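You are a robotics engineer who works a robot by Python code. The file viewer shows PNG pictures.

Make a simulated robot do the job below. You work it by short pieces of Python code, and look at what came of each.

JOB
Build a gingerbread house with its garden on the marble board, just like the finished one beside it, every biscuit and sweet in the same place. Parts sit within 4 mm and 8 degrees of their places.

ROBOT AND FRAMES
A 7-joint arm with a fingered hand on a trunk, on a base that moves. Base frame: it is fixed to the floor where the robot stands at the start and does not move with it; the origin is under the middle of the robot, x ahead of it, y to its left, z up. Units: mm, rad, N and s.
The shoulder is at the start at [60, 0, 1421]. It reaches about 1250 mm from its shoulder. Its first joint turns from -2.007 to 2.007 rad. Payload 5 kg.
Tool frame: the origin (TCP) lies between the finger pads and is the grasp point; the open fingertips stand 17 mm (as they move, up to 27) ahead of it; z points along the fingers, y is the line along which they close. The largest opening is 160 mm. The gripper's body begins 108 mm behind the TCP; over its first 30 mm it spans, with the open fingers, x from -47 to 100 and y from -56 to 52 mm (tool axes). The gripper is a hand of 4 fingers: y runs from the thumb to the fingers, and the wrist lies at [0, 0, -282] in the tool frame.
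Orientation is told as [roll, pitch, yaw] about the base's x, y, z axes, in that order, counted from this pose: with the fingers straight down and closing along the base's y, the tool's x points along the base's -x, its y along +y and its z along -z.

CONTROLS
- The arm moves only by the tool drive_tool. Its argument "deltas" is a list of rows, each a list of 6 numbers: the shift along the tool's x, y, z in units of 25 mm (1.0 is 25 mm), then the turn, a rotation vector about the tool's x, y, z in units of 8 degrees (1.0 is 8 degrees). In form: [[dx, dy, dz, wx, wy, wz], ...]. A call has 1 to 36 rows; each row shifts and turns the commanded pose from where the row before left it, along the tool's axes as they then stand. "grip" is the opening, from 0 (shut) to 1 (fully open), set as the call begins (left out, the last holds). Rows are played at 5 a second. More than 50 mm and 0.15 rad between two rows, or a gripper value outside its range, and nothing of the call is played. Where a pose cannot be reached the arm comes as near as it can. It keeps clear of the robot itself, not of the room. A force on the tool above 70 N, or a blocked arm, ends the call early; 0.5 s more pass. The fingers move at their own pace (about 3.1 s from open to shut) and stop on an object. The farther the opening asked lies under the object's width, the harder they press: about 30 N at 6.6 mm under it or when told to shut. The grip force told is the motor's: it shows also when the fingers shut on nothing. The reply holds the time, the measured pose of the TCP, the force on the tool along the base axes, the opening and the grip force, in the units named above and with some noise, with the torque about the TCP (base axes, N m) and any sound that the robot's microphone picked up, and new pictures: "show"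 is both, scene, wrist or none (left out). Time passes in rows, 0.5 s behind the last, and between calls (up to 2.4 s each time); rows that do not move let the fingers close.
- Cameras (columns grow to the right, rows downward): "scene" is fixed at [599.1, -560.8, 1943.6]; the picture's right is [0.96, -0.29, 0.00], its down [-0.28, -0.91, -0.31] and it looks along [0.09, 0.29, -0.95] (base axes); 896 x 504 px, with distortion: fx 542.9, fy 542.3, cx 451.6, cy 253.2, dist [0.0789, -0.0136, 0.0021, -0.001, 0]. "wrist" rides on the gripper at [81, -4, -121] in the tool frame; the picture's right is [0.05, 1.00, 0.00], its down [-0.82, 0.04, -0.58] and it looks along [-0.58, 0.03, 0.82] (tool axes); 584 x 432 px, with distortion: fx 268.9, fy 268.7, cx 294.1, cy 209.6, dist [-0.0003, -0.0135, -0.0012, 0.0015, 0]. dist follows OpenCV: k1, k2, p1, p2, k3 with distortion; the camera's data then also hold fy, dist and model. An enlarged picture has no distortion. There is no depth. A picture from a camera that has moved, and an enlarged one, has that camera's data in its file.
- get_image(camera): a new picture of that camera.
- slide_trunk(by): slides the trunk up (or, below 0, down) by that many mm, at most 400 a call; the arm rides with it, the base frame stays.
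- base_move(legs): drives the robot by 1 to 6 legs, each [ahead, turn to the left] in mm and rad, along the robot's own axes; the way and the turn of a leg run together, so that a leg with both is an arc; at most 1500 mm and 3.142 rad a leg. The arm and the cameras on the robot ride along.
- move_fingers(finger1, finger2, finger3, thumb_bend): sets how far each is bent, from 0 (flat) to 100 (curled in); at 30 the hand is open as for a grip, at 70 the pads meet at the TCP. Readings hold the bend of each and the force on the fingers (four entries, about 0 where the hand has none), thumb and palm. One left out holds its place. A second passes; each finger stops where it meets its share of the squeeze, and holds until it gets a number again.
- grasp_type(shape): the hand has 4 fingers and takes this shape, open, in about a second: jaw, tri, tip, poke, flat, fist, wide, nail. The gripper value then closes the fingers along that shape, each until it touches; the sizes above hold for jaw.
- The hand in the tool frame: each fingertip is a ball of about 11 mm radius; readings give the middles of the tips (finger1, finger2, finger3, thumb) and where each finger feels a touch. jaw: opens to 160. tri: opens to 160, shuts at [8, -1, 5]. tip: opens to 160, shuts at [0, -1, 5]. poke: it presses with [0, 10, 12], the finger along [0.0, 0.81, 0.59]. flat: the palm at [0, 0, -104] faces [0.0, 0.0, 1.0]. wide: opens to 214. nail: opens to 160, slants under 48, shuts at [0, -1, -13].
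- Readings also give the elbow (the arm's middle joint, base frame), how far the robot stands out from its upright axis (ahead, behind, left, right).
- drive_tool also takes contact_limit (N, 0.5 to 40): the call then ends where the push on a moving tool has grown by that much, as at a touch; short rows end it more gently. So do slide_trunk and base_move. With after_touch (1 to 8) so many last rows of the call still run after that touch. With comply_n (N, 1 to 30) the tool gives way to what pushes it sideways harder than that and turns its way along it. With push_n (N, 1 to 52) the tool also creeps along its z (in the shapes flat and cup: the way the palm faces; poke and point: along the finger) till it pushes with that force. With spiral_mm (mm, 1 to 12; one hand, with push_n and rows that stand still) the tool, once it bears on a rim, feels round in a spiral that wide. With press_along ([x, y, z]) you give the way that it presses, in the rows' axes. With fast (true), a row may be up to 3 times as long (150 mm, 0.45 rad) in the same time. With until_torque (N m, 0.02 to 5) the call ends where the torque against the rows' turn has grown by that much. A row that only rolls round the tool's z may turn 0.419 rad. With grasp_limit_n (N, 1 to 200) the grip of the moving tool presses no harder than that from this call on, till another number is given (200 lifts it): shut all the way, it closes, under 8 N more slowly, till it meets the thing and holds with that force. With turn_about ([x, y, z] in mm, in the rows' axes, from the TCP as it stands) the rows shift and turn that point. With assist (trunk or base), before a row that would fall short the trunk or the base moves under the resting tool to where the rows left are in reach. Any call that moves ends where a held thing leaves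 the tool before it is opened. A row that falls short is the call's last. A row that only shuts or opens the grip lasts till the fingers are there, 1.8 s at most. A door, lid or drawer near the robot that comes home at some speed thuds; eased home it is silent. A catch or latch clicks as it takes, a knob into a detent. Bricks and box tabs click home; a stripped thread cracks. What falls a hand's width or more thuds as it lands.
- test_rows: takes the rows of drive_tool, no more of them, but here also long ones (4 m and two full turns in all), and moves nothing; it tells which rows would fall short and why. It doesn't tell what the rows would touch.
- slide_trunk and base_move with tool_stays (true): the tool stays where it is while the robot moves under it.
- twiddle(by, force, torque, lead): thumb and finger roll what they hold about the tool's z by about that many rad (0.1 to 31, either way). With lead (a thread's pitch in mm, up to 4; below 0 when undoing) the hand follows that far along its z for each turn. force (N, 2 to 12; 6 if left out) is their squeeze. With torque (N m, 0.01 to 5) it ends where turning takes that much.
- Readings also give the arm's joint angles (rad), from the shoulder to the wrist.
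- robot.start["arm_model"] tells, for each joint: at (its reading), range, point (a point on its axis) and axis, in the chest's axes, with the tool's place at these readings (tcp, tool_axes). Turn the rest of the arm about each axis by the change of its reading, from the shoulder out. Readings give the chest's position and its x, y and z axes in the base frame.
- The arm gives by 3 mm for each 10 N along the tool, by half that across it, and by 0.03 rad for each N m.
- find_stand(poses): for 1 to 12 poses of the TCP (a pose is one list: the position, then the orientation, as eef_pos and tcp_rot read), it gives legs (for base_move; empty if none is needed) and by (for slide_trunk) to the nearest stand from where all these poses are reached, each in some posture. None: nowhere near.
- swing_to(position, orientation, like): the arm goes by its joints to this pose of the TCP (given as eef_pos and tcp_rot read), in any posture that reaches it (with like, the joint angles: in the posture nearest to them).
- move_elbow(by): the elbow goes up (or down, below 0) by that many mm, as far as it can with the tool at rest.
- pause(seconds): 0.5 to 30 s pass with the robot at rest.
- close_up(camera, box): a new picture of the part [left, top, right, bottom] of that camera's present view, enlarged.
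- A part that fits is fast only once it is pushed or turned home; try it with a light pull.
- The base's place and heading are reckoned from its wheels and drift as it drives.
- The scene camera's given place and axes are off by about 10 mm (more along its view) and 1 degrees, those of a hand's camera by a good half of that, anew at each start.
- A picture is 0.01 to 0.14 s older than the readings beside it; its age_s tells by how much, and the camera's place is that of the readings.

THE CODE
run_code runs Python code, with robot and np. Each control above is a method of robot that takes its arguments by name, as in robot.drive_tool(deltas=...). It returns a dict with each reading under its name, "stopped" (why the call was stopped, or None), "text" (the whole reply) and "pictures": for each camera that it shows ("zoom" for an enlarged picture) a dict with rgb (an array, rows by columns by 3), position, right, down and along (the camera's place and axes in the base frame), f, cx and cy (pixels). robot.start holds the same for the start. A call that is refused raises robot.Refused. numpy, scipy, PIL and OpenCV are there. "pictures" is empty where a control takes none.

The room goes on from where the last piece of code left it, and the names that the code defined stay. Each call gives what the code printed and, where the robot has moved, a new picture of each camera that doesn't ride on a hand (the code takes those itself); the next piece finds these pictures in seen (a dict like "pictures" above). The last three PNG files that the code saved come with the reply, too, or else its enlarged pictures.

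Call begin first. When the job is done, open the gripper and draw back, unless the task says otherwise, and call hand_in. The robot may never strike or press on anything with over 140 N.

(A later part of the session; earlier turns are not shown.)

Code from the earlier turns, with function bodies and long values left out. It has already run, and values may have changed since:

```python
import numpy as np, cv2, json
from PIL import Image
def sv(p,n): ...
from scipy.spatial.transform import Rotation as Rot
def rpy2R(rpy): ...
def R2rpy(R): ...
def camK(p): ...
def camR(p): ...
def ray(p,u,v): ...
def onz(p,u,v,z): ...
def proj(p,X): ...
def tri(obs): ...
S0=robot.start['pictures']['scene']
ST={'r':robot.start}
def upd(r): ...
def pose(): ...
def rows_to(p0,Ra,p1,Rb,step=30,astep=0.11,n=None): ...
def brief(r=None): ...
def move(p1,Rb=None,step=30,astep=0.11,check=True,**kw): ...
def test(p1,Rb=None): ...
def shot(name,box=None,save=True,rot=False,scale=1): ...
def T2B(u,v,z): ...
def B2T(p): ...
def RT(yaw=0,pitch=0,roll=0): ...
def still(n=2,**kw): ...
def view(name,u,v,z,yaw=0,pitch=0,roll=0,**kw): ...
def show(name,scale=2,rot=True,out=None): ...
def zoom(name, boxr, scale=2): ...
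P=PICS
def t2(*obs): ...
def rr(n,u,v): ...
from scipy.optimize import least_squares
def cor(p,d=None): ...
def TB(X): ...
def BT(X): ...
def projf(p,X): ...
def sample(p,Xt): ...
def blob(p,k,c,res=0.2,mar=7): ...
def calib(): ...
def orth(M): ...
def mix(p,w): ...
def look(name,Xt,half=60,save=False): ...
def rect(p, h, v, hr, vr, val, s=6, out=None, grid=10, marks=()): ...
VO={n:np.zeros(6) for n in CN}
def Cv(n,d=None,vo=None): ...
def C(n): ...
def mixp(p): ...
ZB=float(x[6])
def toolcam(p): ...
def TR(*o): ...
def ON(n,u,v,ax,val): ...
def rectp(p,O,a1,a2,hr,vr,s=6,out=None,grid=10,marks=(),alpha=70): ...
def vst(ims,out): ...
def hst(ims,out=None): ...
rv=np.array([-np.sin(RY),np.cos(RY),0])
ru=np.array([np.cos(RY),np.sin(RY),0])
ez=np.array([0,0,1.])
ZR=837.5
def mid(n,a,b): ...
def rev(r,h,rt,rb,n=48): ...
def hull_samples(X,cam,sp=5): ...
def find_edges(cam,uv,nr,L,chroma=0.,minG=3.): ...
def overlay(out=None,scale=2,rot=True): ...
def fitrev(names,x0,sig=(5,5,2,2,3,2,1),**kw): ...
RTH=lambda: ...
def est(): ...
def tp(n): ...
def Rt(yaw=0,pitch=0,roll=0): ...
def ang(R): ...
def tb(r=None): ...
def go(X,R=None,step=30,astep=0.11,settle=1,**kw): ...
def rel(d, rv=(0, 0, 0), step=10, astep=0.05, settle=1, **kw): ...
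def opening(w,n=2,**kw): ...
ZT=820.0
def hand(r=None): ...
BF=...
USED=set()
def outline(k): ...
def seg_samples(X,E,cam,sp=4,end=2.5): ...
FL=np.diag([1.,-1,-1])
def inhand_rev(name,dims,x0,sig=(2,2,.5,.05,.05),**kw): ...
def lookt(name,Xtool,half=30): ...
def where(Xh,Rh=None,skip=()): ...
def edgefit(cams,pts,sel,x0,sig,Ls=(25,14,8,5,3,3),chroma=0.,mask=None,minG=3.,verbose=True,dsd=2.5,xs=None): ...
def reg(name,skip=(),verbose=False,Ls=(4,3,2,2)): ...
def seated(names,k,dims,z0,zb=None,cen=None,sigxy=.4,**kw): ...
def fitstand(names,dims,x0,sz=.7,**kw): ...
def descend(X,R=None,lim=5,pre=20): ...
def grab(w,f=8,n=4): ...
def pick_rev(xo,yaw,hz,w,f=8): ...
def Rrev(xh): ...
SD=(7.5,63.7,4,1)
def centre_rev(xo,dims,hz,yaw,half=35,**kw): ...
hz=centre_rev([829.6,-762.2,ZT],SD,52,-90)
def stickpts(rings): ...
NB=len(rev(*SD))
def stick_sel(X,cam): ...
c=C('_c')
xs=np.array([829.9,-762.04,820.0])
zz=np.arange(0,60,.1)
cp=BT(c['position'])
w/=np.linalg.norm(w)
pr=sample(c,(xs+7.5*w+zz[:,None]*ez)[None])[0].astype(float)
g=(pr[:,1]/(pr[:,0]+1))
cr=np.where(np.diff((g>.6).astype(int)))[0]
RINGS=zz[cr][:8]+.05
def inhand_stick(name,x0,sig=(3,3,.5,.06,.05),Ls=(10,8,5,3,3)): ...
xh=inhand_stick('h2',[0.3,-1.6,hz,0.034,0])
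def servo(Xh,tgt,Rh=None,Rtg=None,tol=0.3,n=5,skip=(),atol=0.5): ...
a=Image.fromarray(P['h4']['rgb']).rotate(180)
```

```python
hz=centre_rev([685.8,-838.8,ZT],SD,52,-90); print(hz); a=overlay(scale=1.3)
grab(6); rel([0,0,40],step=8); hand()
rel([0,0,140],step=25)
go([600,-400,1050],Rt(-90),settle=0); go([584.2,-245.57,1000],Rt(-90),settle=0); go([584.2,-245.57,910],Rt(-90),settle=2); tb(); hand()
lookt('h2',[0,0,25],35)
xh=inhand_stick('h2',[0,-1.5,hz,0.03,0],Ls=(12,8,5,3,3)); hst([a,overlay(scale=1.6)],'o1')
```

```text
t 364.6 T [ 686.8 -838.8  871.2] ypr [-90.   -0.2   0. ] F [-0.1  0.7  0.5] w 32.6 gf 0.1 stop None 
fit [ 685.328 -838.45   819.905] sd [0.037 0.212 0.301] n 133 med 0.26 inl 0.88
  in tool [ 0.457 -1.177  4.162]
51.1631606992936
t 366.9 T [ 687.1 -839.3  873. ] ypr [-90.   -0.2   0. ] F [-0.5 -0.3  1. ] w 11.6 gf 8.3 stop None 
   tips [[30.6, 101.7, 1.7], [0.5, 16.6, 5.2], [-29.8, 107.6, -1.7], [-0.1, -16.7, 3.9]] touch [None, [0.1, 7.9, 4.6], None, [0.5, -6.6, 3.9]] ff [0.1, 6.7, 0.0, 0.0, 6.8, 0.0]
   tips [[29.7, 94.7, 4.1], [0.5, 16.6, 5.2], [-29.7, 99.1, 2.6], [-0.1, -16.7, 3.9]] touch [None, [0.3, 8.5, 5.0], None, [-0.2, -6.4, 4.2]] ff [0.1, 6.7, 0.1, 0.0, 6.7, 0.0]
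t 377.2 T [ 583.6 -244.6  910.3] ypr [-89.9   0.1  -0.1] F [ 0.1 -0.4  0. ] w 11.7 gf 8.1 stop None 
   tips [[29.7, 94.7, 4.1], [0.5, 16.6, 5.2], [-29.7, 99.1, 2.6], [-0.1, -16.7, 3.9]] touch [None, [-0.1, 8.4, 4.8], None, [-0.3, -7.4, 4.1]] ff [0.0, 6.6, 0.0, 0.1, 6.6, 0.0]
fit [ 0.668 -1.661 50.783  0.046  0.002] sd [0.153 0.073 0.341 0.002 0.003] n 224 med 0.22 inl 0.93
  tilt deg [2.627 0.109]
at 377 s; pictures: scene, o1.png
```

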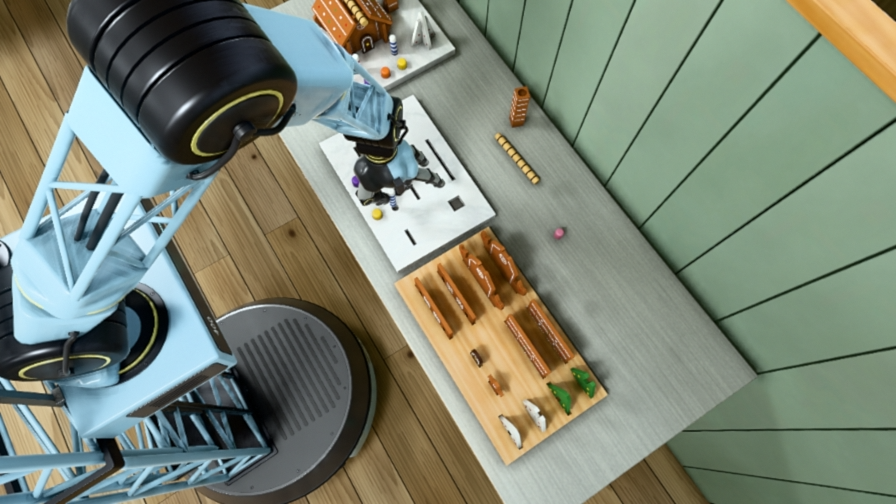

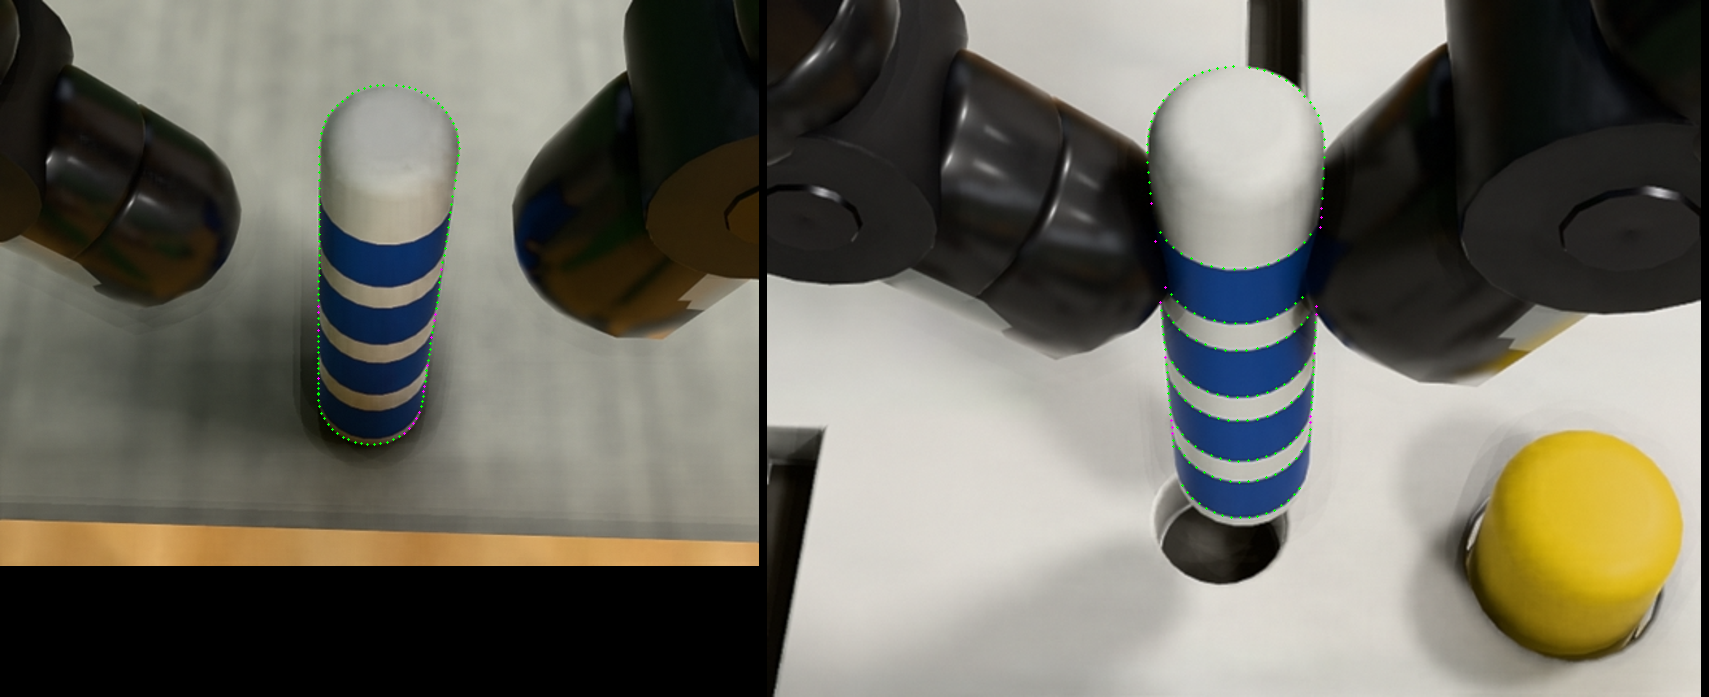

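```python
servo(xh[:3],[584.2,-245.57,ZB+2.5],Rrev(xh),Rt(-90)@FL,tol=.35)
r=rel([0,0,-15],step=1,contact_limit=2.5); tb(); hand(); X=where(xh[:3])[0]; print(X)
lookt('h3',[0,0,25],35); ims=[Image.fromarray(P['h3']['rgb']).rotate(180)]
if X[2]<ZB-7:
    r=opening(28); tb(); USED.add('sB')
    rel([0,0,45],step=8,settle=2); lookt('h4',[0,0,65],35); ims.append(Image.fromarray(P['h4']['rgb']).rotate(180))
hst(ims,'o1')
```

```text
err [-2.    2.5  17.59] rot [ 0.21  2.69 -0.  ] n 253
  err [ 0.22 -0.14  0.37] rot [-0.09 -0.2  -0.05] n 258
t 382.2 T [ 584.1 -247.   881.1] ypr [-90.   -0.2   2.9] F [0.7 0.1 1.1] w 11.7 gf 8.2 stop stopped in row 14: the force on the tool changed by as much as was asked; the commanded pose now lies on the row's line, as far along as the tool got 
   tips [[29.7, 94.7, 4.1], [0.5, 16.6, 5.2], [-29.7, 99.1, 2.6], [-0.1, -16.7, 3.9]] touch [None, [0.0, 8.2, 4.2], None, [0.7, -6.5, 3.9]] ff [0.1, 6.9, 0.0, 0.0, 6.9, 0.0]
[ 584.445 -246.046  830.406]
t 384.4 T [ 584.1 -247.   880.8] ypr [-90.   -0.2   2.9] F [-0.5  0.5 -0.4] w 28.6 gf 0.0 stop None
at 386 s; pictures: scene, o1.png
```

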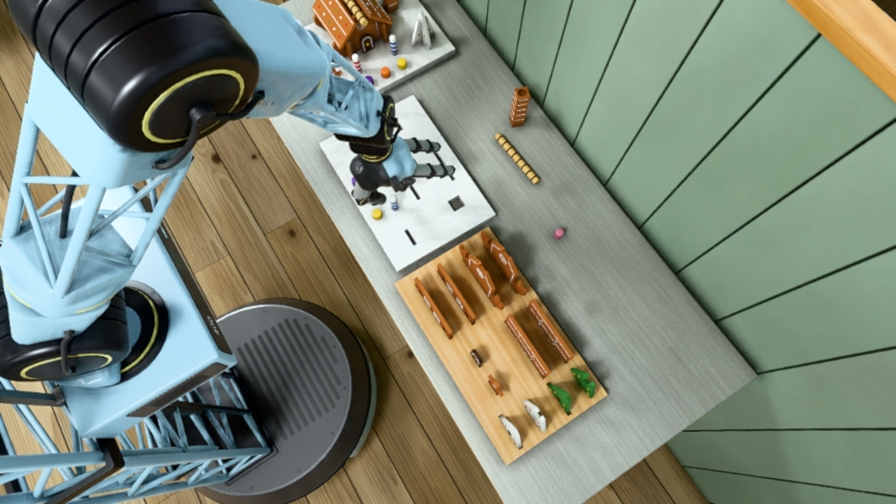

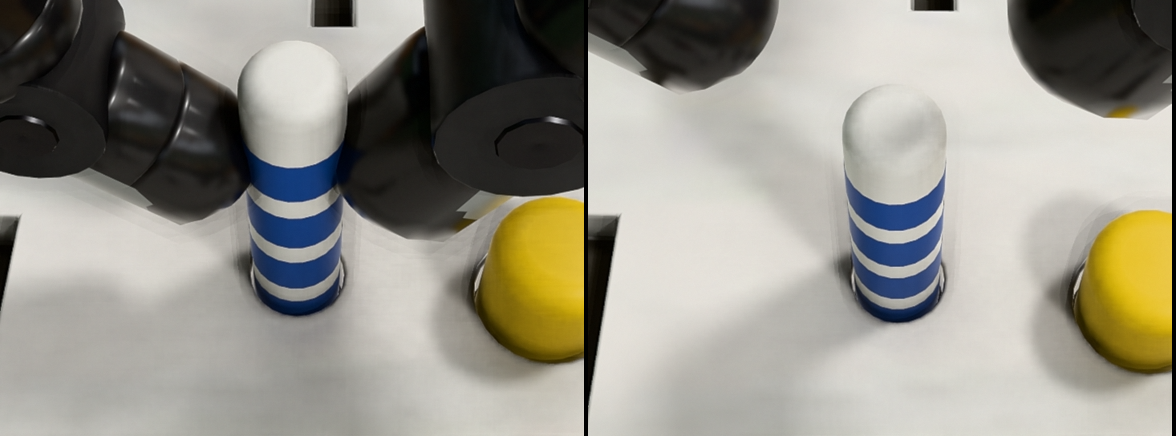

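```python
rel([0,0,110],step=30)
r=still(1,grip=0,grasp_limit_n=8); r=still(15); tb(); hand(); print(r['bend'])
r=opening(30); print(r['bend'])
r=upd(robot.move_fingers(finger1=0,finger2=72,finger3=0,thumb_bend=72)); tb(); hand(); print(r['bend'])
r=still(15); tb(); hand(); print(r['bend'])
r=opening(30); print(r['bend'],r['shape'])
r=still(1,grip=0,grasp_limit_n=20); r=still(15); tb(); hand(); print(r['bend'])
r=opening(30); print(r['bend'],r['shape'])
print(test(T2B(560,-620,1000),RT(90)))
```

```text
t 392.3 T [ 584.1 -247.1 1034.1] ypr [-90.1  -0.3   2.8] F [-0.4  0.4 -0.6] w 0.0 gf 7.9 stop None 
   tips [[29.4, 94.2, 4.8], [-0.1, 7.6, 6.1], [-29.9, 107.8, -0.9], [-0.2, -10.4, 4.5]] touch None ff [0.0, 0.0, 0.0, 0.0, 0.0, 0.0]
[27.0, 71.0, 15.0, 70.0]
[5.0, 62.0, 2.0, 63.0]
t 396.0 T [ 584.1 -247.1 1034.1] ypr [-90.1  -0.3   2.8] F [ 0.4 -0.2  0.4] w 119.3 gf 0.0 stop None 
   tips [[29.9, 119.0, -8.9], [0.0, 13.5, 6.7], [-29.9, 116.7, -8.1], [-0.5, -12.0, 3.2]] touch None ff [0.1, 0.1, 0.0, 0.0, 0.0, 0.1]
[6.0, 68.0, 7.0, 69.0]
t 399.5 T [ 584.1 -247.1 1034.1] ypr [-90.1  -0.3   2.8] F [-0.1 -0.1  0.2] w 108.5 gf 0.0 stop None 
   tips [[30.0, 109.3, -3.3], [-0.4, 10.0, 4.9], [-29.6, 106.4, -0.6], [0.7, -9.8, 2.3]] touch None ff [0.0, 0.1, 0.1, 0.0, 0.0, 0.1]
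[13.0, 70.0, 15.0, 71.0]
[1.0, 63.0, 2.0, 63.0] tip
t 405.5 T [ 584.1 -247.1 1034.1] ypr [-90.1  -0.3   2.8] F [-0.   0.7  0.1] w 0.0 gf 19.7 stop None 
   tips [[30.2, 95.2, 4.4], [0.0, 7.4, 6.0], [-29.9, 94.9, 5.2], [0.2, -10.1, 3.2]] touch None ff [0.0, 0.0, 0.0, 0.1, 0.0, 0.1]
[27.0, 71.0, 27.0, 70.0]
[1.0, 62.0, 1.0, 62.0] tip
every row is in reach
fingertips at the last pose, as now bent (base frame): [[588.0, -517.0, 1017.0], [677.0, -462.0, 995.0], [572.0, -459.0, 1017.0], [728.0, -449.0, 998.0]]
at 407 s; pictures: scene
```

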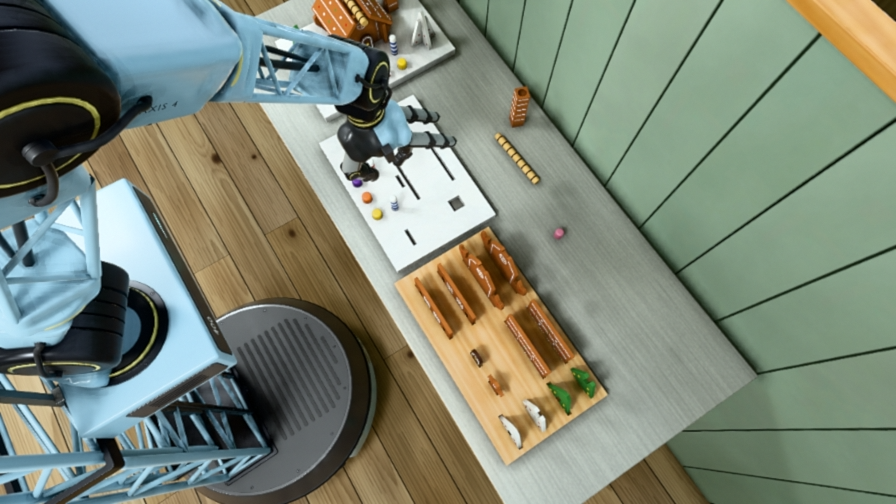

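```python
go([570,-450,1040],Rt(0),settle=0); r=go([560,-620,1020],Rt(0,0),settle=2); print(r['joint angles'])
go([520,-640,960],Rt(0,-5),settle=2); look('d1',[560,-650,865],52,True)
SCD={'d':np.zeros(6)}
def SC(p):
    q=dict(p); q['cx']=p['cx']-.5; q['cy']=p['cy']-.5; return cor(q,SCD['d'])
def sshot(name,Xt,half=60):
    q=SC(S0); X=TB(Xt); uv=projf(q,X); d=(X-q['position'])@q['along']; h=max(half*q['f']/d,42); w=h*896/504
    cx=np.clip(uv[0],w,896-w); cy=np.clip(uv[1],h,504-h)
    p=dict(robot.close_up(camera='scene',box=[int(cx-w),int(cy-h),int(cx+w),int(cy+h)])['pictures']['zoom']); P[name]=p; return SC(p)
def cent(u,v,r=9):
    im=S0['rgb'][v-r:v+r+1,u-r:u+r+1].astype(float); s=np.ptp(im,axis=2); s=np.clip(s-25,0,40); g=np.mgrid[-r:r+1,-r:r+1]; return [u+(s*g[1]).sum()/s.sum(),v+(s*g[0]).sum()/s.sum()]
pp=[([506.3,244,833.5],cent(265,64)),([814,-19.4,833.5],cent(432,88)),([840.9,-381.6,833.5],cent(526,201)),([858.7,-482,832.5],cent(559,233)),([829.5,-762.3,881],(634,347)),([685.7,-838.7,881],(597,423)),([497.1,-396.6,837.5],(395,284)),([743.9,-811,837.5],(607,394)),([542.15,-195.6,ZB],(367.3,199))]
def rs_(x):
    SCD['d']=x; return np.r_[(projf(SC(S0),TB([a for a,b in pp]))-np.array([b for a,b in pp])).ravel()/.5,x/[20,20,25,.03,.03,.03]]
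s=least_squares(rs_,np.zeros(6),x_scale=[1,1,1,.001,.001,.001]); print(s.x,(s.fun[:-6]*.5).round(2)); SCD['d']=s.x
c=sshot('sc1',[650,-195,ZB],140); Image.fromarray(c['rgb']).save('o2.png')
```

```text
[1.401, 0.724, 1.045, 2.073, -0.859, 0.864, -1.388]
[ 18.044  -1.478 -11.562   0.002   0.004   0.003] [ 0.05 -0.02  0.32 -0.32 -0.24  0.32 -0.6  -0.22 -0.36  0.03  0.47 -0.07 -0.1  -0.04  0.27  0.2   0.18  0.08]
at 414 s; pictures: scene, d1.png, o2.png
```

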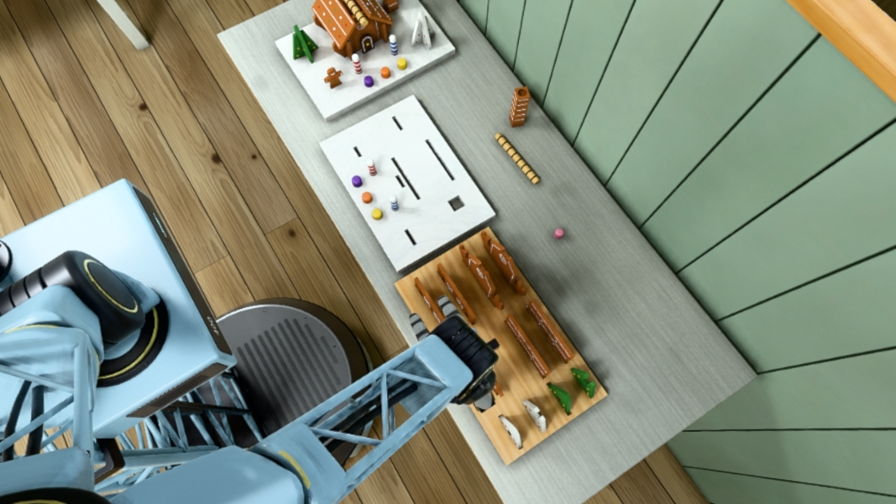

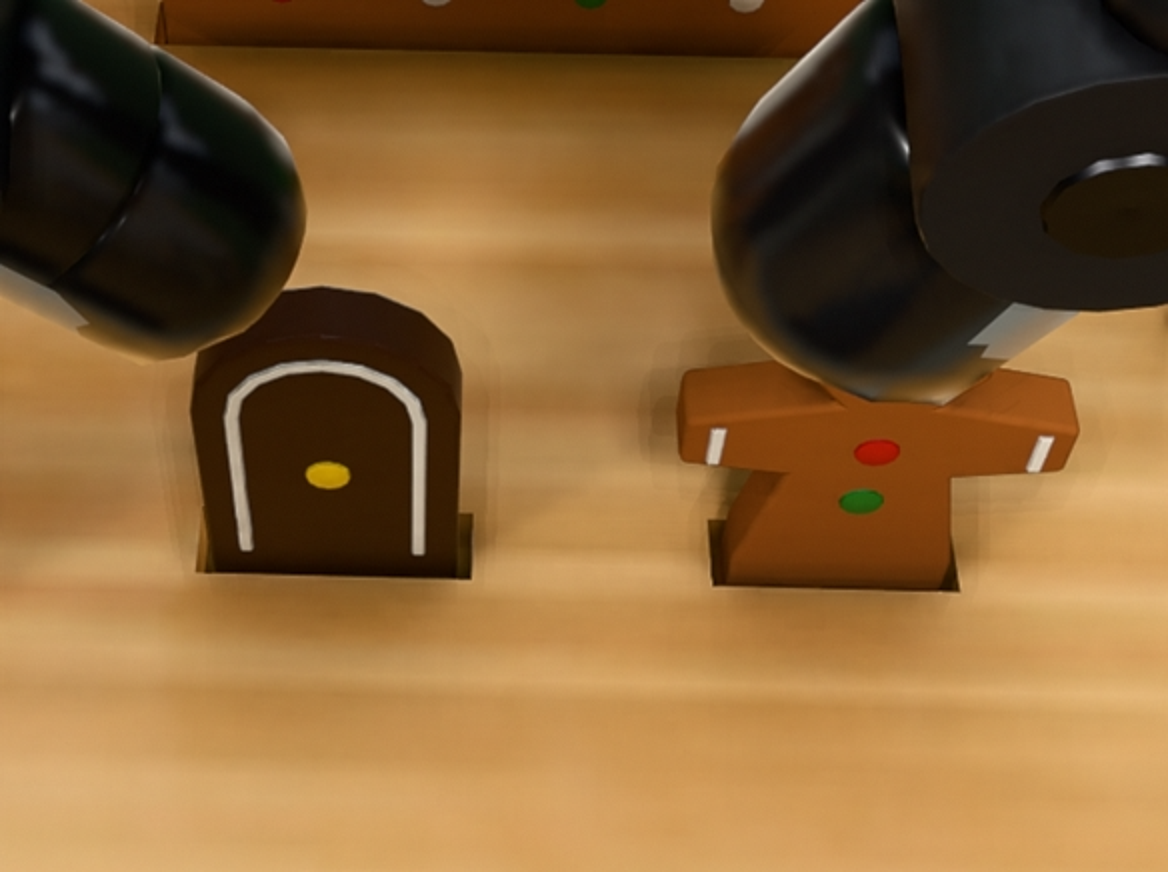

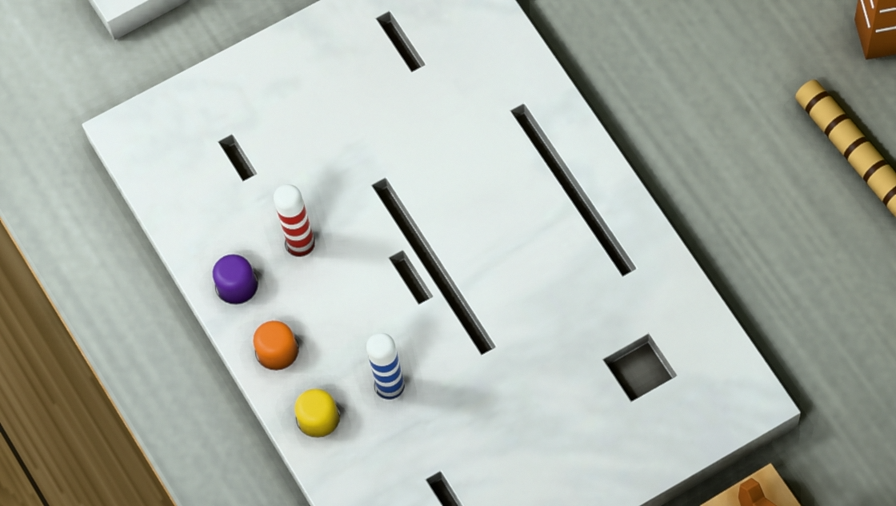

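```python
Xs=[];E=[]
for k in BF:
    if k in USED: continue
    o=outline(k); n0=len(Xs); Xs+=list(o); E+=[(n0+i,n0+(i+1)%len(o)) for i in range(len(o))]
Xs=np.array(Xs); c=SC(P['sc1'])
x=edgefit([c],lambda x:(Xs-[650,-195,ZB])@Rot.from_euler('z',x[2]).as_matrix().T*(1+x[3])+[650+x[0],-195+x[1],ZB],lambda X,cam:seg_samples(X,E,cam),np.zeros(4),[2,2,.005,.005],Ls=(3,2,2,2),dsd=1)
Y=(Xs-[650,-195,ZB])@Rot.from_euler('z',x[2]).as_matrix().T*(1+x[3])+[650+x[0],-195+x[1],ZB]; uvz=projf(c,TB(Y))
def rs2(x):
    r=rs_(x); return np.r_[r,(projf(SC(P['sc1']),TB(Xs))-uvz).ravel()/.3]
s=least_squares(rs2,SCD['d'],x_scale=[1,1,1,.001,.001,.001]); SCD['d']=s.x; print(s.x,abs(s.fun[24:]).max()*.3)
# board rim
cs=[ON('c1',1168-281,864-119,'z',ZB),ON('c1',1168-913,864-168,'z',ZB),ON('c1',1168-849,864-572,'z',ZB),ON('c1',1168-292,864-540,'z',ZB)]; print(cs)
rimf=lambda x:np.array([[x[0],x[2],ZB],[x[1],x[2],ZB],[x[1],x[3],ZB],[x[0],x[3],ZB]])
RE=[(0,1),(1,2),(2,3),(3,0)]
def rimsel(X,cam):
    cp=BT(cam['position']); E=[]
    for i,j in RE:
        d=X[j]-X[i]; n=np.array([d[1],-d[0],0])
        if (cp-X[i])@n<0: E.append((i,j))
    return seg_samples(X,E,cam,sp=6)
RIM=edgefit([C(n) for n in ['c1','c2','c3','c5','c6','c8','c9','c10','c24']],rimf,rimsel,[517,757,-372,-20],[3]*4,Ls=(6,4,2,2))
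Od=mid('d1',(196,572),(471,579)); Om=mid('d1',(713,585),(959,591)); print(Od,Om,ON('d1',472,514,'z',ZR)-ON('d1',471,579,'z',ZR))
hst([rectp('d1',Od+1.5*ru-8*ez,rv,ez,(25,-25),(75,0),s=10,grid=5),rectp('d1',Om+1.5*ru-8*ez,rv,ez,(28,-28),(75,0),s=10,grid=5)],'o1')
```

```text
fit [-0.214  0.993  0.     0.   ] sd [0.025 0.064 0.    0.   ] n 373 med 0.2 inl 0.98
[ 19.313   0.346 -10.902   0.001   0.004   0.003] 0.10117582902307731
[array([ 515.292, -376.061,  838.875]), array([515.774, -15.576, 838.875]), array([764.708, -14.954, 838.875]), array([ 765.45 , -375.907,  838.875])]
fit [ 515.364  765.372 -375.783  -15.563] sd [0.077 0.117 0.114 0.136] n 1410 med 0.16 inl 0.99
[ 554.833 -620.02   837.5  ] [ 556.11  -685.002  837.5  ] [9.726 0.151 0.   ]
at 414 s; pictures: o1.png
```

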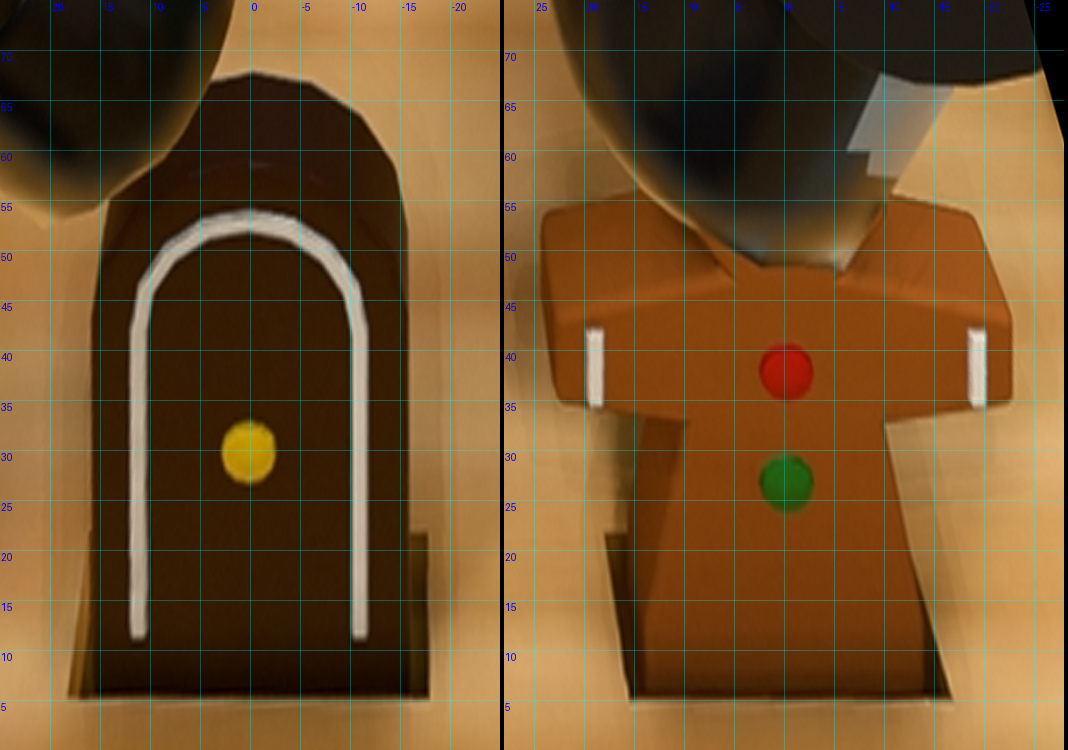

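```python
def sym(h): 
    h=[tuple(p) for p in h]; l=[(-s,z) for s,z in h[::-1] if s!=0]; return np.array(h+l,float)
POLY=dict(
 door=sym([(15.9,0)]+[(15.9*np.cos(a),42+15.9*np.sin(a)) for a in np.arange(4)*np.pi/8]+[(0,57.9)]),
 man=sym([(14,0),(14,12),(10,33),(22.6,35),(22.6,43),(5,47),(9.6,51.5),(9.6,59.4),(4,65)]),
 gable=sym([(60,0),(60,11.5),(78.5,41.5),(78.5,60),(73,65),(66.3,58.5),(52.8,71.5),(52.8,41),(43.2,41),(43.2,82),(14,111),(9,111),(9,103)]),
 wall=sym([(40.2,32),(40.2,0)][::-1][:0]+[(40.2,0),(40.2,32),(49.8,32),(49.8,0),(66.5,0),(66.5,61)]),
 roof=sym([(67,0),(67,70)]),
 low=sym([(20,0),(20,10),(33,10),(13,78),(4.8,78),(4.8,45)]),
 up=sym([(4.8,36),(4.8,0),(33,0),(9,80),(0,92)]))
def prism(poly,t=8.):
    n=len(poly); X=np.vstack([np.c_[poly[:,0],np.full(n,y),poly[:,1]] for y in (-t/2,t/2)])
    E=[(i,(i+1)%n) for i in range(n)]+[(n+i,n+(i+1)%n) for i in range(n)]+[(i,n+i) for i in range(n)]
    return X,E
def inpoly(poly,q):
    x,y=q[...,0],q[...,1]; ins=np.zeros(x.shape,bool)
    for (x1,y1),(x2,y2) in zip(poly,np.roll(poly,-1,0)):
        if y1!=y2: ins^=((y1>y)!=(y2>y))&(x<(x2-x1)*(y-y1)/(y2-y1)+x1)
    return ins
def hits(poly,t,o,Y,lo=0.02,hi=0.998):
    # does the ray from o through Y (object frame) meet the prism between lo and hi?
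    d=Y-o; dy=np.where(abs(d[:,1])<1e-9,1e-9,d[:,1]); a=(-t/2-o[1])/dy; b=(t/2-o[1])/dy
    l=np.maximum(np.minimum(a,b),lo); h=np.minimum(np.maximum(a,b),hi); ok=h>l
    s=l[:,None]+(h-l)[:,None]*np.linspace(0,1,250)[None]; Q=o+s[...,None]*d[:,None]
    return ok&inpoly(poly,Q[...,[0,2]]).any(1)
def prism_sel(poly,t=8.,zmin=None,sp=6,crease=False):
    X0,E=prism(poly,t)
    def sel(X,cam):
        X=X[:len(X0)]
        A=np.linalg.lstsq(np.c_[X,np.ones(len(X))],X0,rcond=None)[0]; o=np.r_[BT(cam['position']),1]@A
        S=seg_samples(X,E,cam,sp=sp,end=5); i,j,tt=S[:,0].astype(int),S[:,1].astype(int),S[:,2:3]; Y=X0[i]*(1-tt)+X0[j]*tt
        n=np.cross(X0[j]-X0[i],Y-o); n/=np.linalg.norm(n,axis=1)[:,None]+1e-9
        # silhouette against the background: free on exactly one side
        h1=hits(poly,t,o,Y+.03*n,.02,2); h2=hits(poly,t,o,Y-.03*n,.02,2); ok=h1^h2
        if crease: ok|=~(hits(poly,t,o,Y+.03*n,.02,.995)|hits(poly,t,o,Y-.03*n,.02,.995))
        if zmin is not None: ok&=Y[:,2]>zmin
        return S[ok]
    return sel
def finger_spheres(r=None):
    r=r or ST['r']; S=[]
    for k,(tip,b) in enumerate(zip(r['fingertips'],r['bend'])):
        tip=np.array(tip,float); sg=-1 if k==3 else 1; rad=13.5 if k==3 else 11.5; base=np.array([tip[0],sg*38,-110.])
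        if b>50:
            j1=tip+[0,sg*17,-18]; j2=j1+[0,sg*(26 if k==3 else 20),-36]; ch=[tip,j1,j2,base]
        else:
            ch=[tip,tip*.8+base*.2+[0,sg*b*.2,0],tip*.5+base*.5+[0,sg*b*.3,0],base]
        for m,(a,b_) in enumerate(zip(ch,ch[1:])):
            for s in np.linspace(0,1,6): S.append(np.r_[a+(b_-a)*s,rad+m+s])
    return np.array(S)
def occl(o,Y,S):
    d=Y-o; L=np.linalg.norm(d,axis=1); d=d/L[:,None]; w=S[:,:3]-o; t=np.minimum(d@w.T,L[:,None]+6); dist=np.linalg.norm(t[...,None]*d[:,None]-w[None],axis=2)
    return (dist<S[:,3]).any(1)
def fmask(p0=None,R=None):
    S=finger_spheres()
    if p0 is not None: S=np.c_[S[:,:3]@R.T+p0,S[:,3]]
    return lambda Y,c:~occl(BT(c['position']),Y,S)
def Rz(d): return Rot.from_euler('z',np.radians(d)).as_matrix()
def fit_rack(names,kind,O,yaw=91.15,sig=(1,1,.5,.03,.03,.02),zmin=9,Ls=(12,8,5,3,3),fm=True,**kw):
    X0,_=prism(POLY[kind]); R0_=Rz(yaw)
    x=edgefit([C(n) for n in names],lambda x:X0@(Rot.from_rotvec(x[3:]).as_matrix()@R0_).T+x[:3],prism_sel(POLY[kind],zmin=zmin),np.r_[O,0,0,0],sig,Ls=Ls,mask=fmask(*tp(names[-1])) if fm else None,**kw)
    print('  rot deg',np.degrees(x[3:])); return x[:3],Rot.from_rotvec(x[3:]).as_matrix()@R0_
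rel([0,0,60],step=30); opening(26)
r=go([560,-620,1000],Rt(45),settle=0); r=go([560,-620,935],Rt(91.15),settle=2); tb(); print(r['joint angles'])
look('d2',[560,-620,862],35)
Xd,Rd=fit_rack(['d2'],'door',Od+5.3*ru-8*ez); overlay('o1',1.6); show('d2_f',out='o2')
```

```text
t 419.9 T [ 558.1 -620.1  935.3] ypr [90.9 -0.1  0. ] F [-0.   0.6  0.2] w 26.2 gf 0.1 stop None 
[1.452, 1.026, 1.143, 2.089, -1.23, 0.972, -2.724]
fit [ 559.803 -619.917  829.329   -0.005   -0.005   -0.004] sd [0.249 0.813 0.477 0.022 0.005 0.006] n 76 med 0.56 inl 0.88
  rot deg [-0.281 -0.287 -0.216]
at 420 s; pictures: scene, o1.png, o2.png
```

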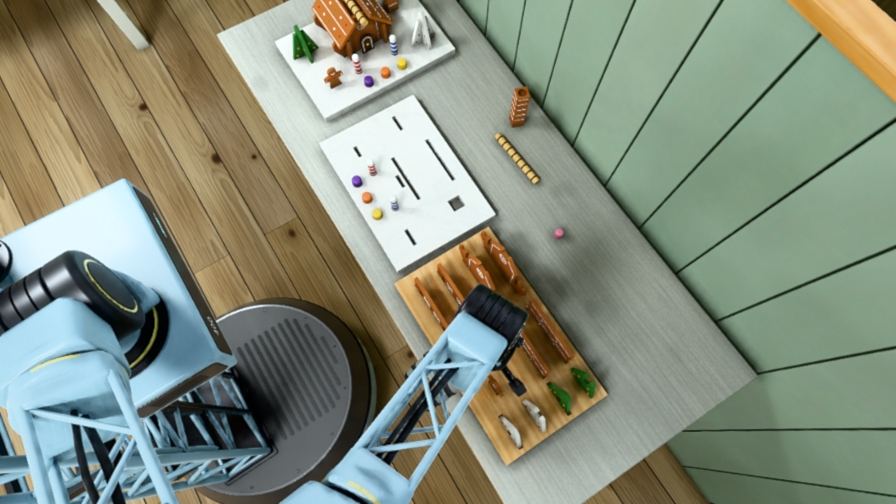

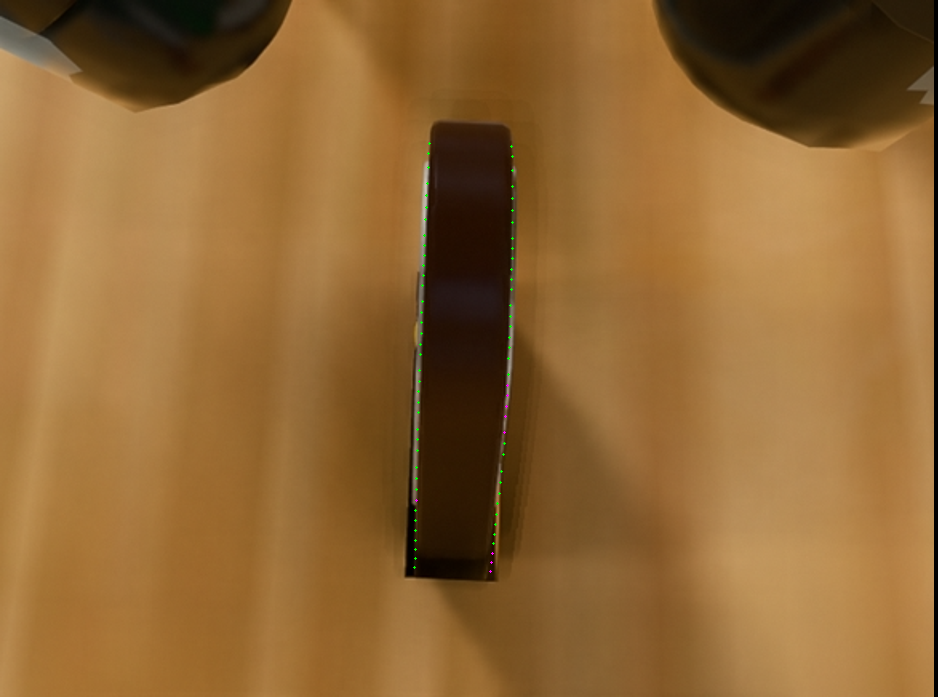

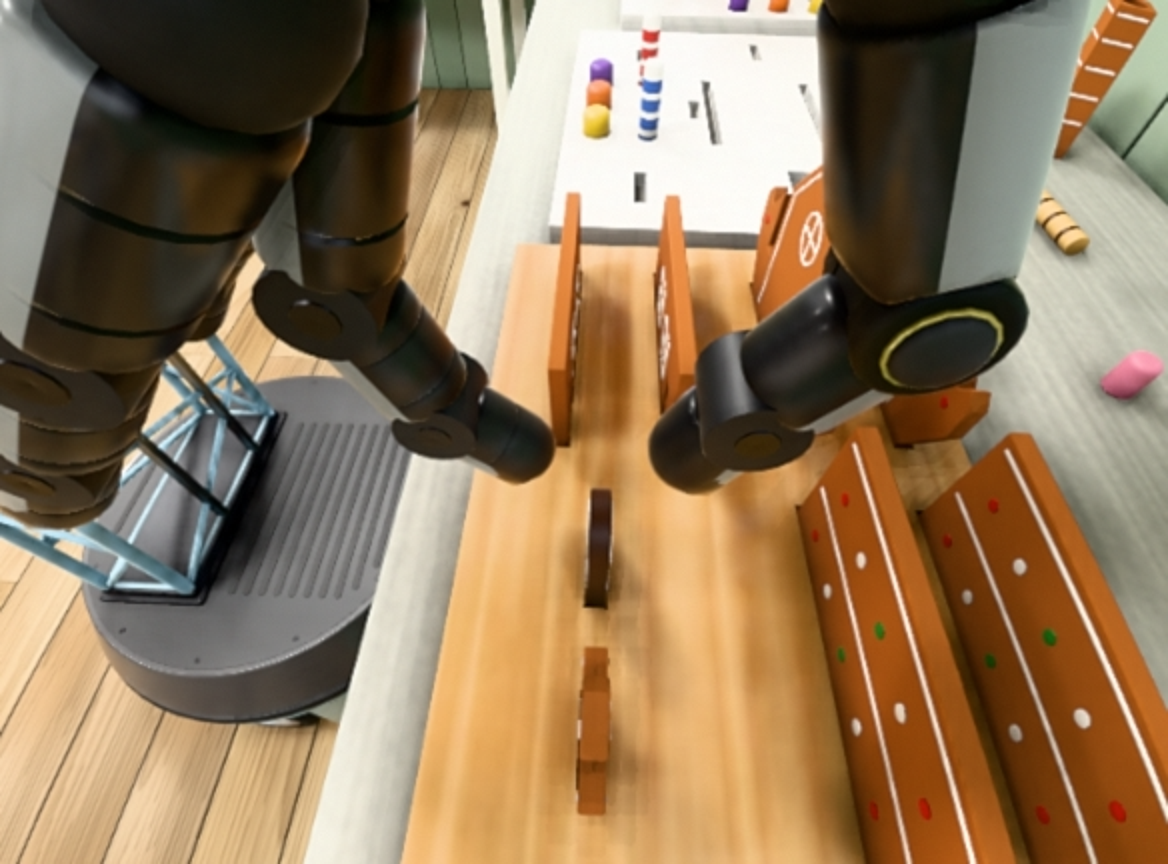

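```python
def hits(poly,t,o,Y,lo=0.02,hi=0.998):
    d=Y-o; dy=np.where(abs(d[:,1])<1e-9,1e-9,d[:,1]); a=(-t/2-o[1])/dy; b=(t/2-o[1])/dy
    l=np.maximum(np.minimum(a,b),lo); h=np.minimum(np.maximum(a,b),hi); ok=h>l
    A=(o+l[:,None]*d)[:,[0,2]]; B=(o+h[:,None]*d)[:,[0,2]]; res=inpoly(poly,A)
    cr=lambda p,q:p[...,0]*q[...,1]-p[...,1]*q[...,0]
    for p,q in zip(poly,np.roll(poly,-1,0)):
        res|=(cr(B-A,p-A)*cr(B-A,q-A)<0)&(cr(q-p,A-p)*cr(q-p,B-p)<0)
    return ok&res
def pick_plate(kind,X,R,hz,yaw,w=0,f=8,s=0.,lift=25):
    # X,R: pose of the plate (bottom centre); hz: TCP above its bottom
    Rg=Rt(yaw); tgt=X+R@[s,0,hz]+Rg@[0,.8,0]
    r=descend(tgt,Rg,lim=4)
    if r['stopped']: return None
    lookt('_p',[15,0,hz/2],max(32,np.ptp(POLY[kind][:,0])*.55))
    X2,R2=fit_rack(['_p'],kind,X,yaw=np.degrees(np.arctan2(R[1,0],R[0,0])),sig=(1.5,.7,.4,.02,.03,.01)); p0,Rg2=tp('_p')
    t=Rg2.T@(X2+R2@[s,0,hz-5]-p0); print('  in tool',t)
    pre=(Rg2.T@(X2-p0),Rg2.T@R2)
    if abs(t[1]+.8)>0.8:
        rel(Rg2@[0,t[1]+.8,0],settle=2,contact_limit=4)
        lookt('_p',[15,0,hz/2],max(32,np.ptp(POLY[kind][:,0])*.55))
        X2,R2=fit_rack(['_p'],kind,X,yaw=np.degrees(np.arctan2(R[1,0],R[0,0])),sig=(1.5,.7,.4,.02,.03,.01)); p0,Rg2=tp('_p')
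        print('  in tool',Rg2.T@(X2+R2@[s,0,hz-5]-p0)); pre=(Rg2.T@(X2-p0),Rg2.T@R2)
    grab(w,f)
    r=rel([0,0,lift],step=3,contact_limit=6); tb(); hand()
    return pre
def inhand_plate(names,kind,Xh,Rh,sig=(1,2,.6,.06,.02,.06),Ls=(20,14,8,5,3,3),piv=5.,extra=(),**kw):
    # parameters: shift of the pinch point and turn about it, tool frame
    X0,_=prism(POLY[kind]); g=np.array([0,0,piv]); Y0=X0@Rh.T+Xh-g
    pts=lambda x:Y0@Rot.from_rotvec(x[3:]).as_matrix().T+g+x[:3]
    x=edgefit([toolcam(P[n]) for n in names]+list(extra),pts,prism_sel(POLY[kind],**{k:kw.pop(k) for k in ['crease'] if k in kw}),np.zeros(6),sig,Ls=Ls,mask=fmask(),**kw)
    dR=Rot.from_rotvec(x[3:]).as_matrix(); Xn=dR@(Xh-g)+g+x[:3]; Rn=dR@Rh
    print('  bottom',Xn,'rot',np.degrees(Rot.from_matrix(Rn@FL.T).as_rotvec())); return Xn,Rn
def fixR(Rh): return Rh if Rh[0,0]>0 else Rh@Rz(180)
pre=pick_plate('door',np.array([559.8,-620,829.5]),Rz(91.15),49,91.15); a=overlay(scale=1.3)
Xh0,Rh0=pre[0],fixR(pre[1]); print(Xh0)
rel([0,0,30]); lookt('h2',[8,0,22],32)
Xh,Rh=inhand_plate(['h2'],'door',Xh0,Rh0); hst([a,overlay(scale=1.6)],'o1')
```

```text
t 423.1 T [ 560.3 -617.4  878.5] ypr [90.8 -0.1  0. ] F [0.9 0.1 1.3] w 26.2 gf 0.1 stop None 
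fit [ 559.363 -619.87   829.403   -0.007    0.01    -0.001] sd [0.269 0.613 0.392 0.017 0.004 0.008] n 77 med 0.62 inl 0.69
  rot deg [-0.426  0.596 -0.082]
  in tool [ 1.104 -0.058  5.019]
t 425.9 T [ 560.1 -617.5  878.8] ypr [90.8 -0.1  0. ] F [-0.2  1.1  0.2] w 3.7 gf 8.1 stop None 
   tips [[30.5, 99.2, 1.2], [-0.7, 10.8, 6.1], [-30.5, 98.4, 3.5], [0.4, -15.1, 4.0]] touch [None, [-0.2, 3.7, 5.7], None, [-0.4, -5.4, 3.8]] ff [0.1, 7.3, 0.0, 0.0, 7.1, 0.0]
t 428.1 T [ 559.2 -619.5  904. ] ypr [90.8  0.1  0. ] F [0.6 0.  0.1] w 3.6 gf 8.2 stop None 
   tips [[30.1, 94.8, 5.6], [-0.7, 10.8, 6.1], [-29.9, 95.2, 4.2], [0.4, -15.1, 4.0]] touch [None, [-0.6, 2.9, 6.0], None, [0.3, -4.9, 4.3]] ff [0.1, 7.0, 0.1, 0.0, 7.1, 0.0]
[ 1.432  0.374 49.015]
fit [-1.155 -0.98   0.158  0.042 -0.005 -0.   ] sd [0.567 0.08  0.544 0.003 0.015 0.007] n 86 med 0.32 inl 0.99
  bottom [ 0.051 -2.472 49.156] rot [ 1.866  0.139 -0.273]
at 429 s; pictures: scene, o1.png
```

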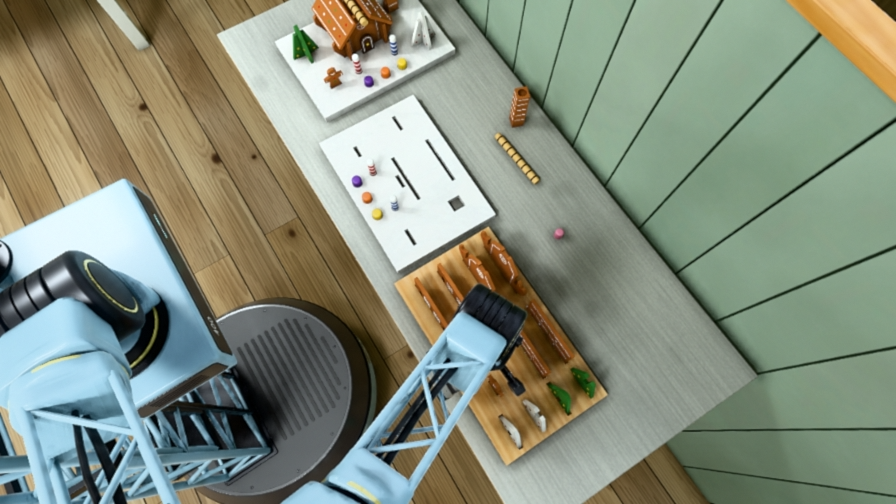

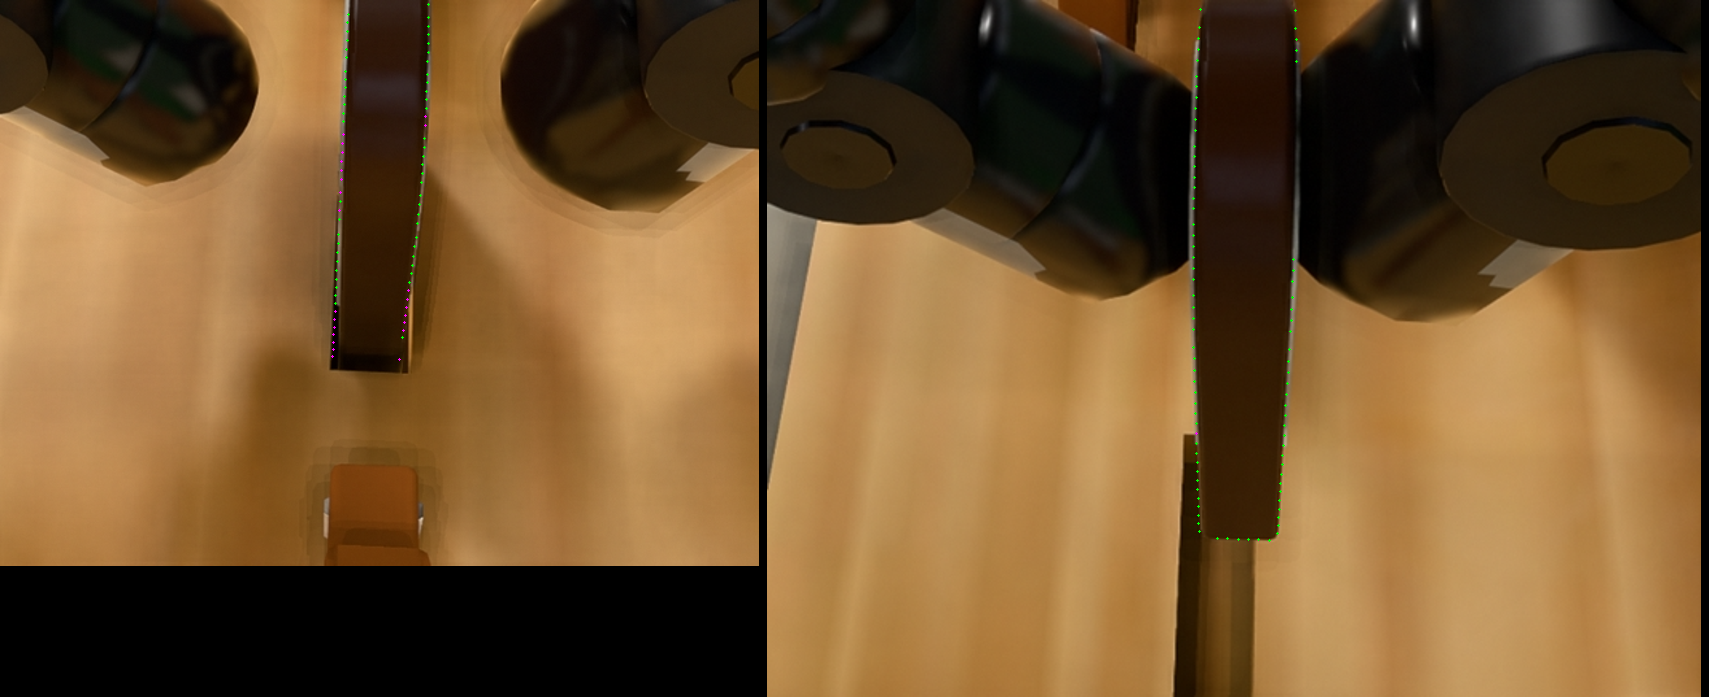

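```python
def chamf(poly,c=.4):
    out=[]
    for a,b,d in zip(np.roll(poly,1,0),poly,np.roll(poly,-1,0)):
        e1=(a-b)/np.linalg.norm(a-b); e2=(d-b)/np.linalg.norm(d-b)
        if e1@e2>-0.6: out+=[b+c*e1,b+c*e2]
        else: out.append(b)
    return np.array(out)
RAW=dict(POLY); POLY={k:chamf(v) for k,v in RAW.items()}
def lookp(name,X,mar=10,tool=False):
    p=shot('_tmp',save=False); q=toolcam(p) if tool else C('_tmp'); uv=projf(q,TB(X))
    lo=np.maximum(uv.min(0)-mar,0); hi=np.minimum(uv.max(0)+mar,[584,432]); cx,cy=(lo+hi)/2
    h=max((hi-lo)[1]/2,(hi-lo)[0]/2*432/584,36); w=h*584/432; cx=np.clip(cx,w,584-w); cy=np.clip(cy,h,432-h)
    z=shot(name,box=[int(round(max(cx-w,0))),int(round(max(cy-h,0))),int(round(min(cx+w,584))),int(round(min(cy+h,432)))],save=False); P[name+'_f']=p; return z
def lookh(name,kind,Xh,Rh,mar=12): return lookp(name,prism(POLY[kind])[0]@Rh.T+Xh,mar,True)
def reg(name,skip=(),verbose=False,Ls=(4,3,2,2)):
    VO.pop(name,None); c=C(name); Xs=list(rimf(RIM)); cp=BT(c['position']); E=[]
    for k in BF:
        if k in USED or k in skip: continue
        o=outline(k); n0=len(Xs); Xs+=list(o); E+=[(n0+i,n0+(i+1)%len(o)) for i in range(len(o))]
    Xs=np.array(Xs)
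    def sel(X,cam):
        out=[]
        for rim,S in enumerate([seg_samples(X,E,cam) if E else [],rimsel(X,cam)]):
            if len(S)==0: continue
            i,j,t=S[:,0].astype(int),S[:,1].astype(int),S[:,2:3]; Y=X[i]*(1-t)+X[j]*t; d=X[j]-X[i]; d/=np.linalg.norm(d,axis=1)[:,None]; n=np.c_[d[:,1],-d[:,0],0*d[:,0]]*(-1 if rim else 1)
            a=sample(cam,(Y+2.5*n)[None])[0].astype(float); b=sample(cam,(Y-2*n)[None])[0].astype(float)
            ok=(a.min(1)>110)&(np.ptp(a,axis=1)<25)&(b.mean(1)<a.mean(1)-15)&(np.ptp(b,axis=1)<35)
            if rim: ok&=b.mean(1)>70
            out.append(S[ok])
        return np.vstack(out)
    pts=lambda x:(Xs-cp)@Rot.from_rotvec(x[3:]).as_matrix().T+cp+x[:3]
    x=edgefit([c],pts,sel,np.zeros(6),[.6,.6,.6,.001,.001,.001],Ls=Ls,verbose=verbose,dsd=0.7)
    Rm=RTH()@Rot.from_rotvec(x[3:]).as_matrix()@RTH().T; Rc=camR(c); Rn=Rc@Rm
    VO[name]=np.r_[-TB(x[:3]),Rot.from_matrix(Rn@Rc.T).as_rotvec()]
    reg.n=sum(len(d[1]) for d in edgefit.last[0])
    return tp(name)
rel([0,0,90],step=25)
go([626.2,-195.55,1020],Rt(90),settle=0); go([626.2,-195.55,925],Rt(90),settle=2); tb(); hand()
lookh('h2','door',Xh,Rh)
Xh,Rh=inhand_plate(['h2'],'door',Xh0,Rh0); a=overlay(scale=1.6)
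p0,R=reg('h2_f',verbose=True); hst([a,overlay(scale=1.6)],'o1')
c=sshot('sc2',p0+[0,0,-40],50); Image.fromarray(c['rgb']).save('o2.png')
```

```text
t 435.5 T [ 627.  -195.8  923.2] ypr [89.7 -0.1 -0.1] F [-0.8  0.   1. ] w 3.6 gf 7.9 stop None 
   tips [[30.1, 94.8, 5.6], [-0.7, 10.8, 6.1], [-29.9, 95.2, 4.2], [0.4, -15.1, 4.0]] touch [None, [0.1, 2.8, 5.4], None, [0.2, -5.0, 4.3]] ff [0.0, 7.0, 0.1, 0.0, 7.0, 0.1]
fit [-1.44  -0.79  -0.536  0.031  0.017 -0.05 ] sd [0.438 0.097 0.51  0.003 0.008 0.005] n 80 med 0.74 inl 0.62
  bottom [ 0.722 -1.857 48.438] rot [ 1.203  1.417 -3.139]
fit [ 0.255 -0.723  0.008  0.     0.    -0.   ] sd [0.173 0.177 0.085 0.001 0.001 0.001] n 255 med 0.14 inl 0.95
at 435 s; pictures: scene, o1.png, o2.png
```

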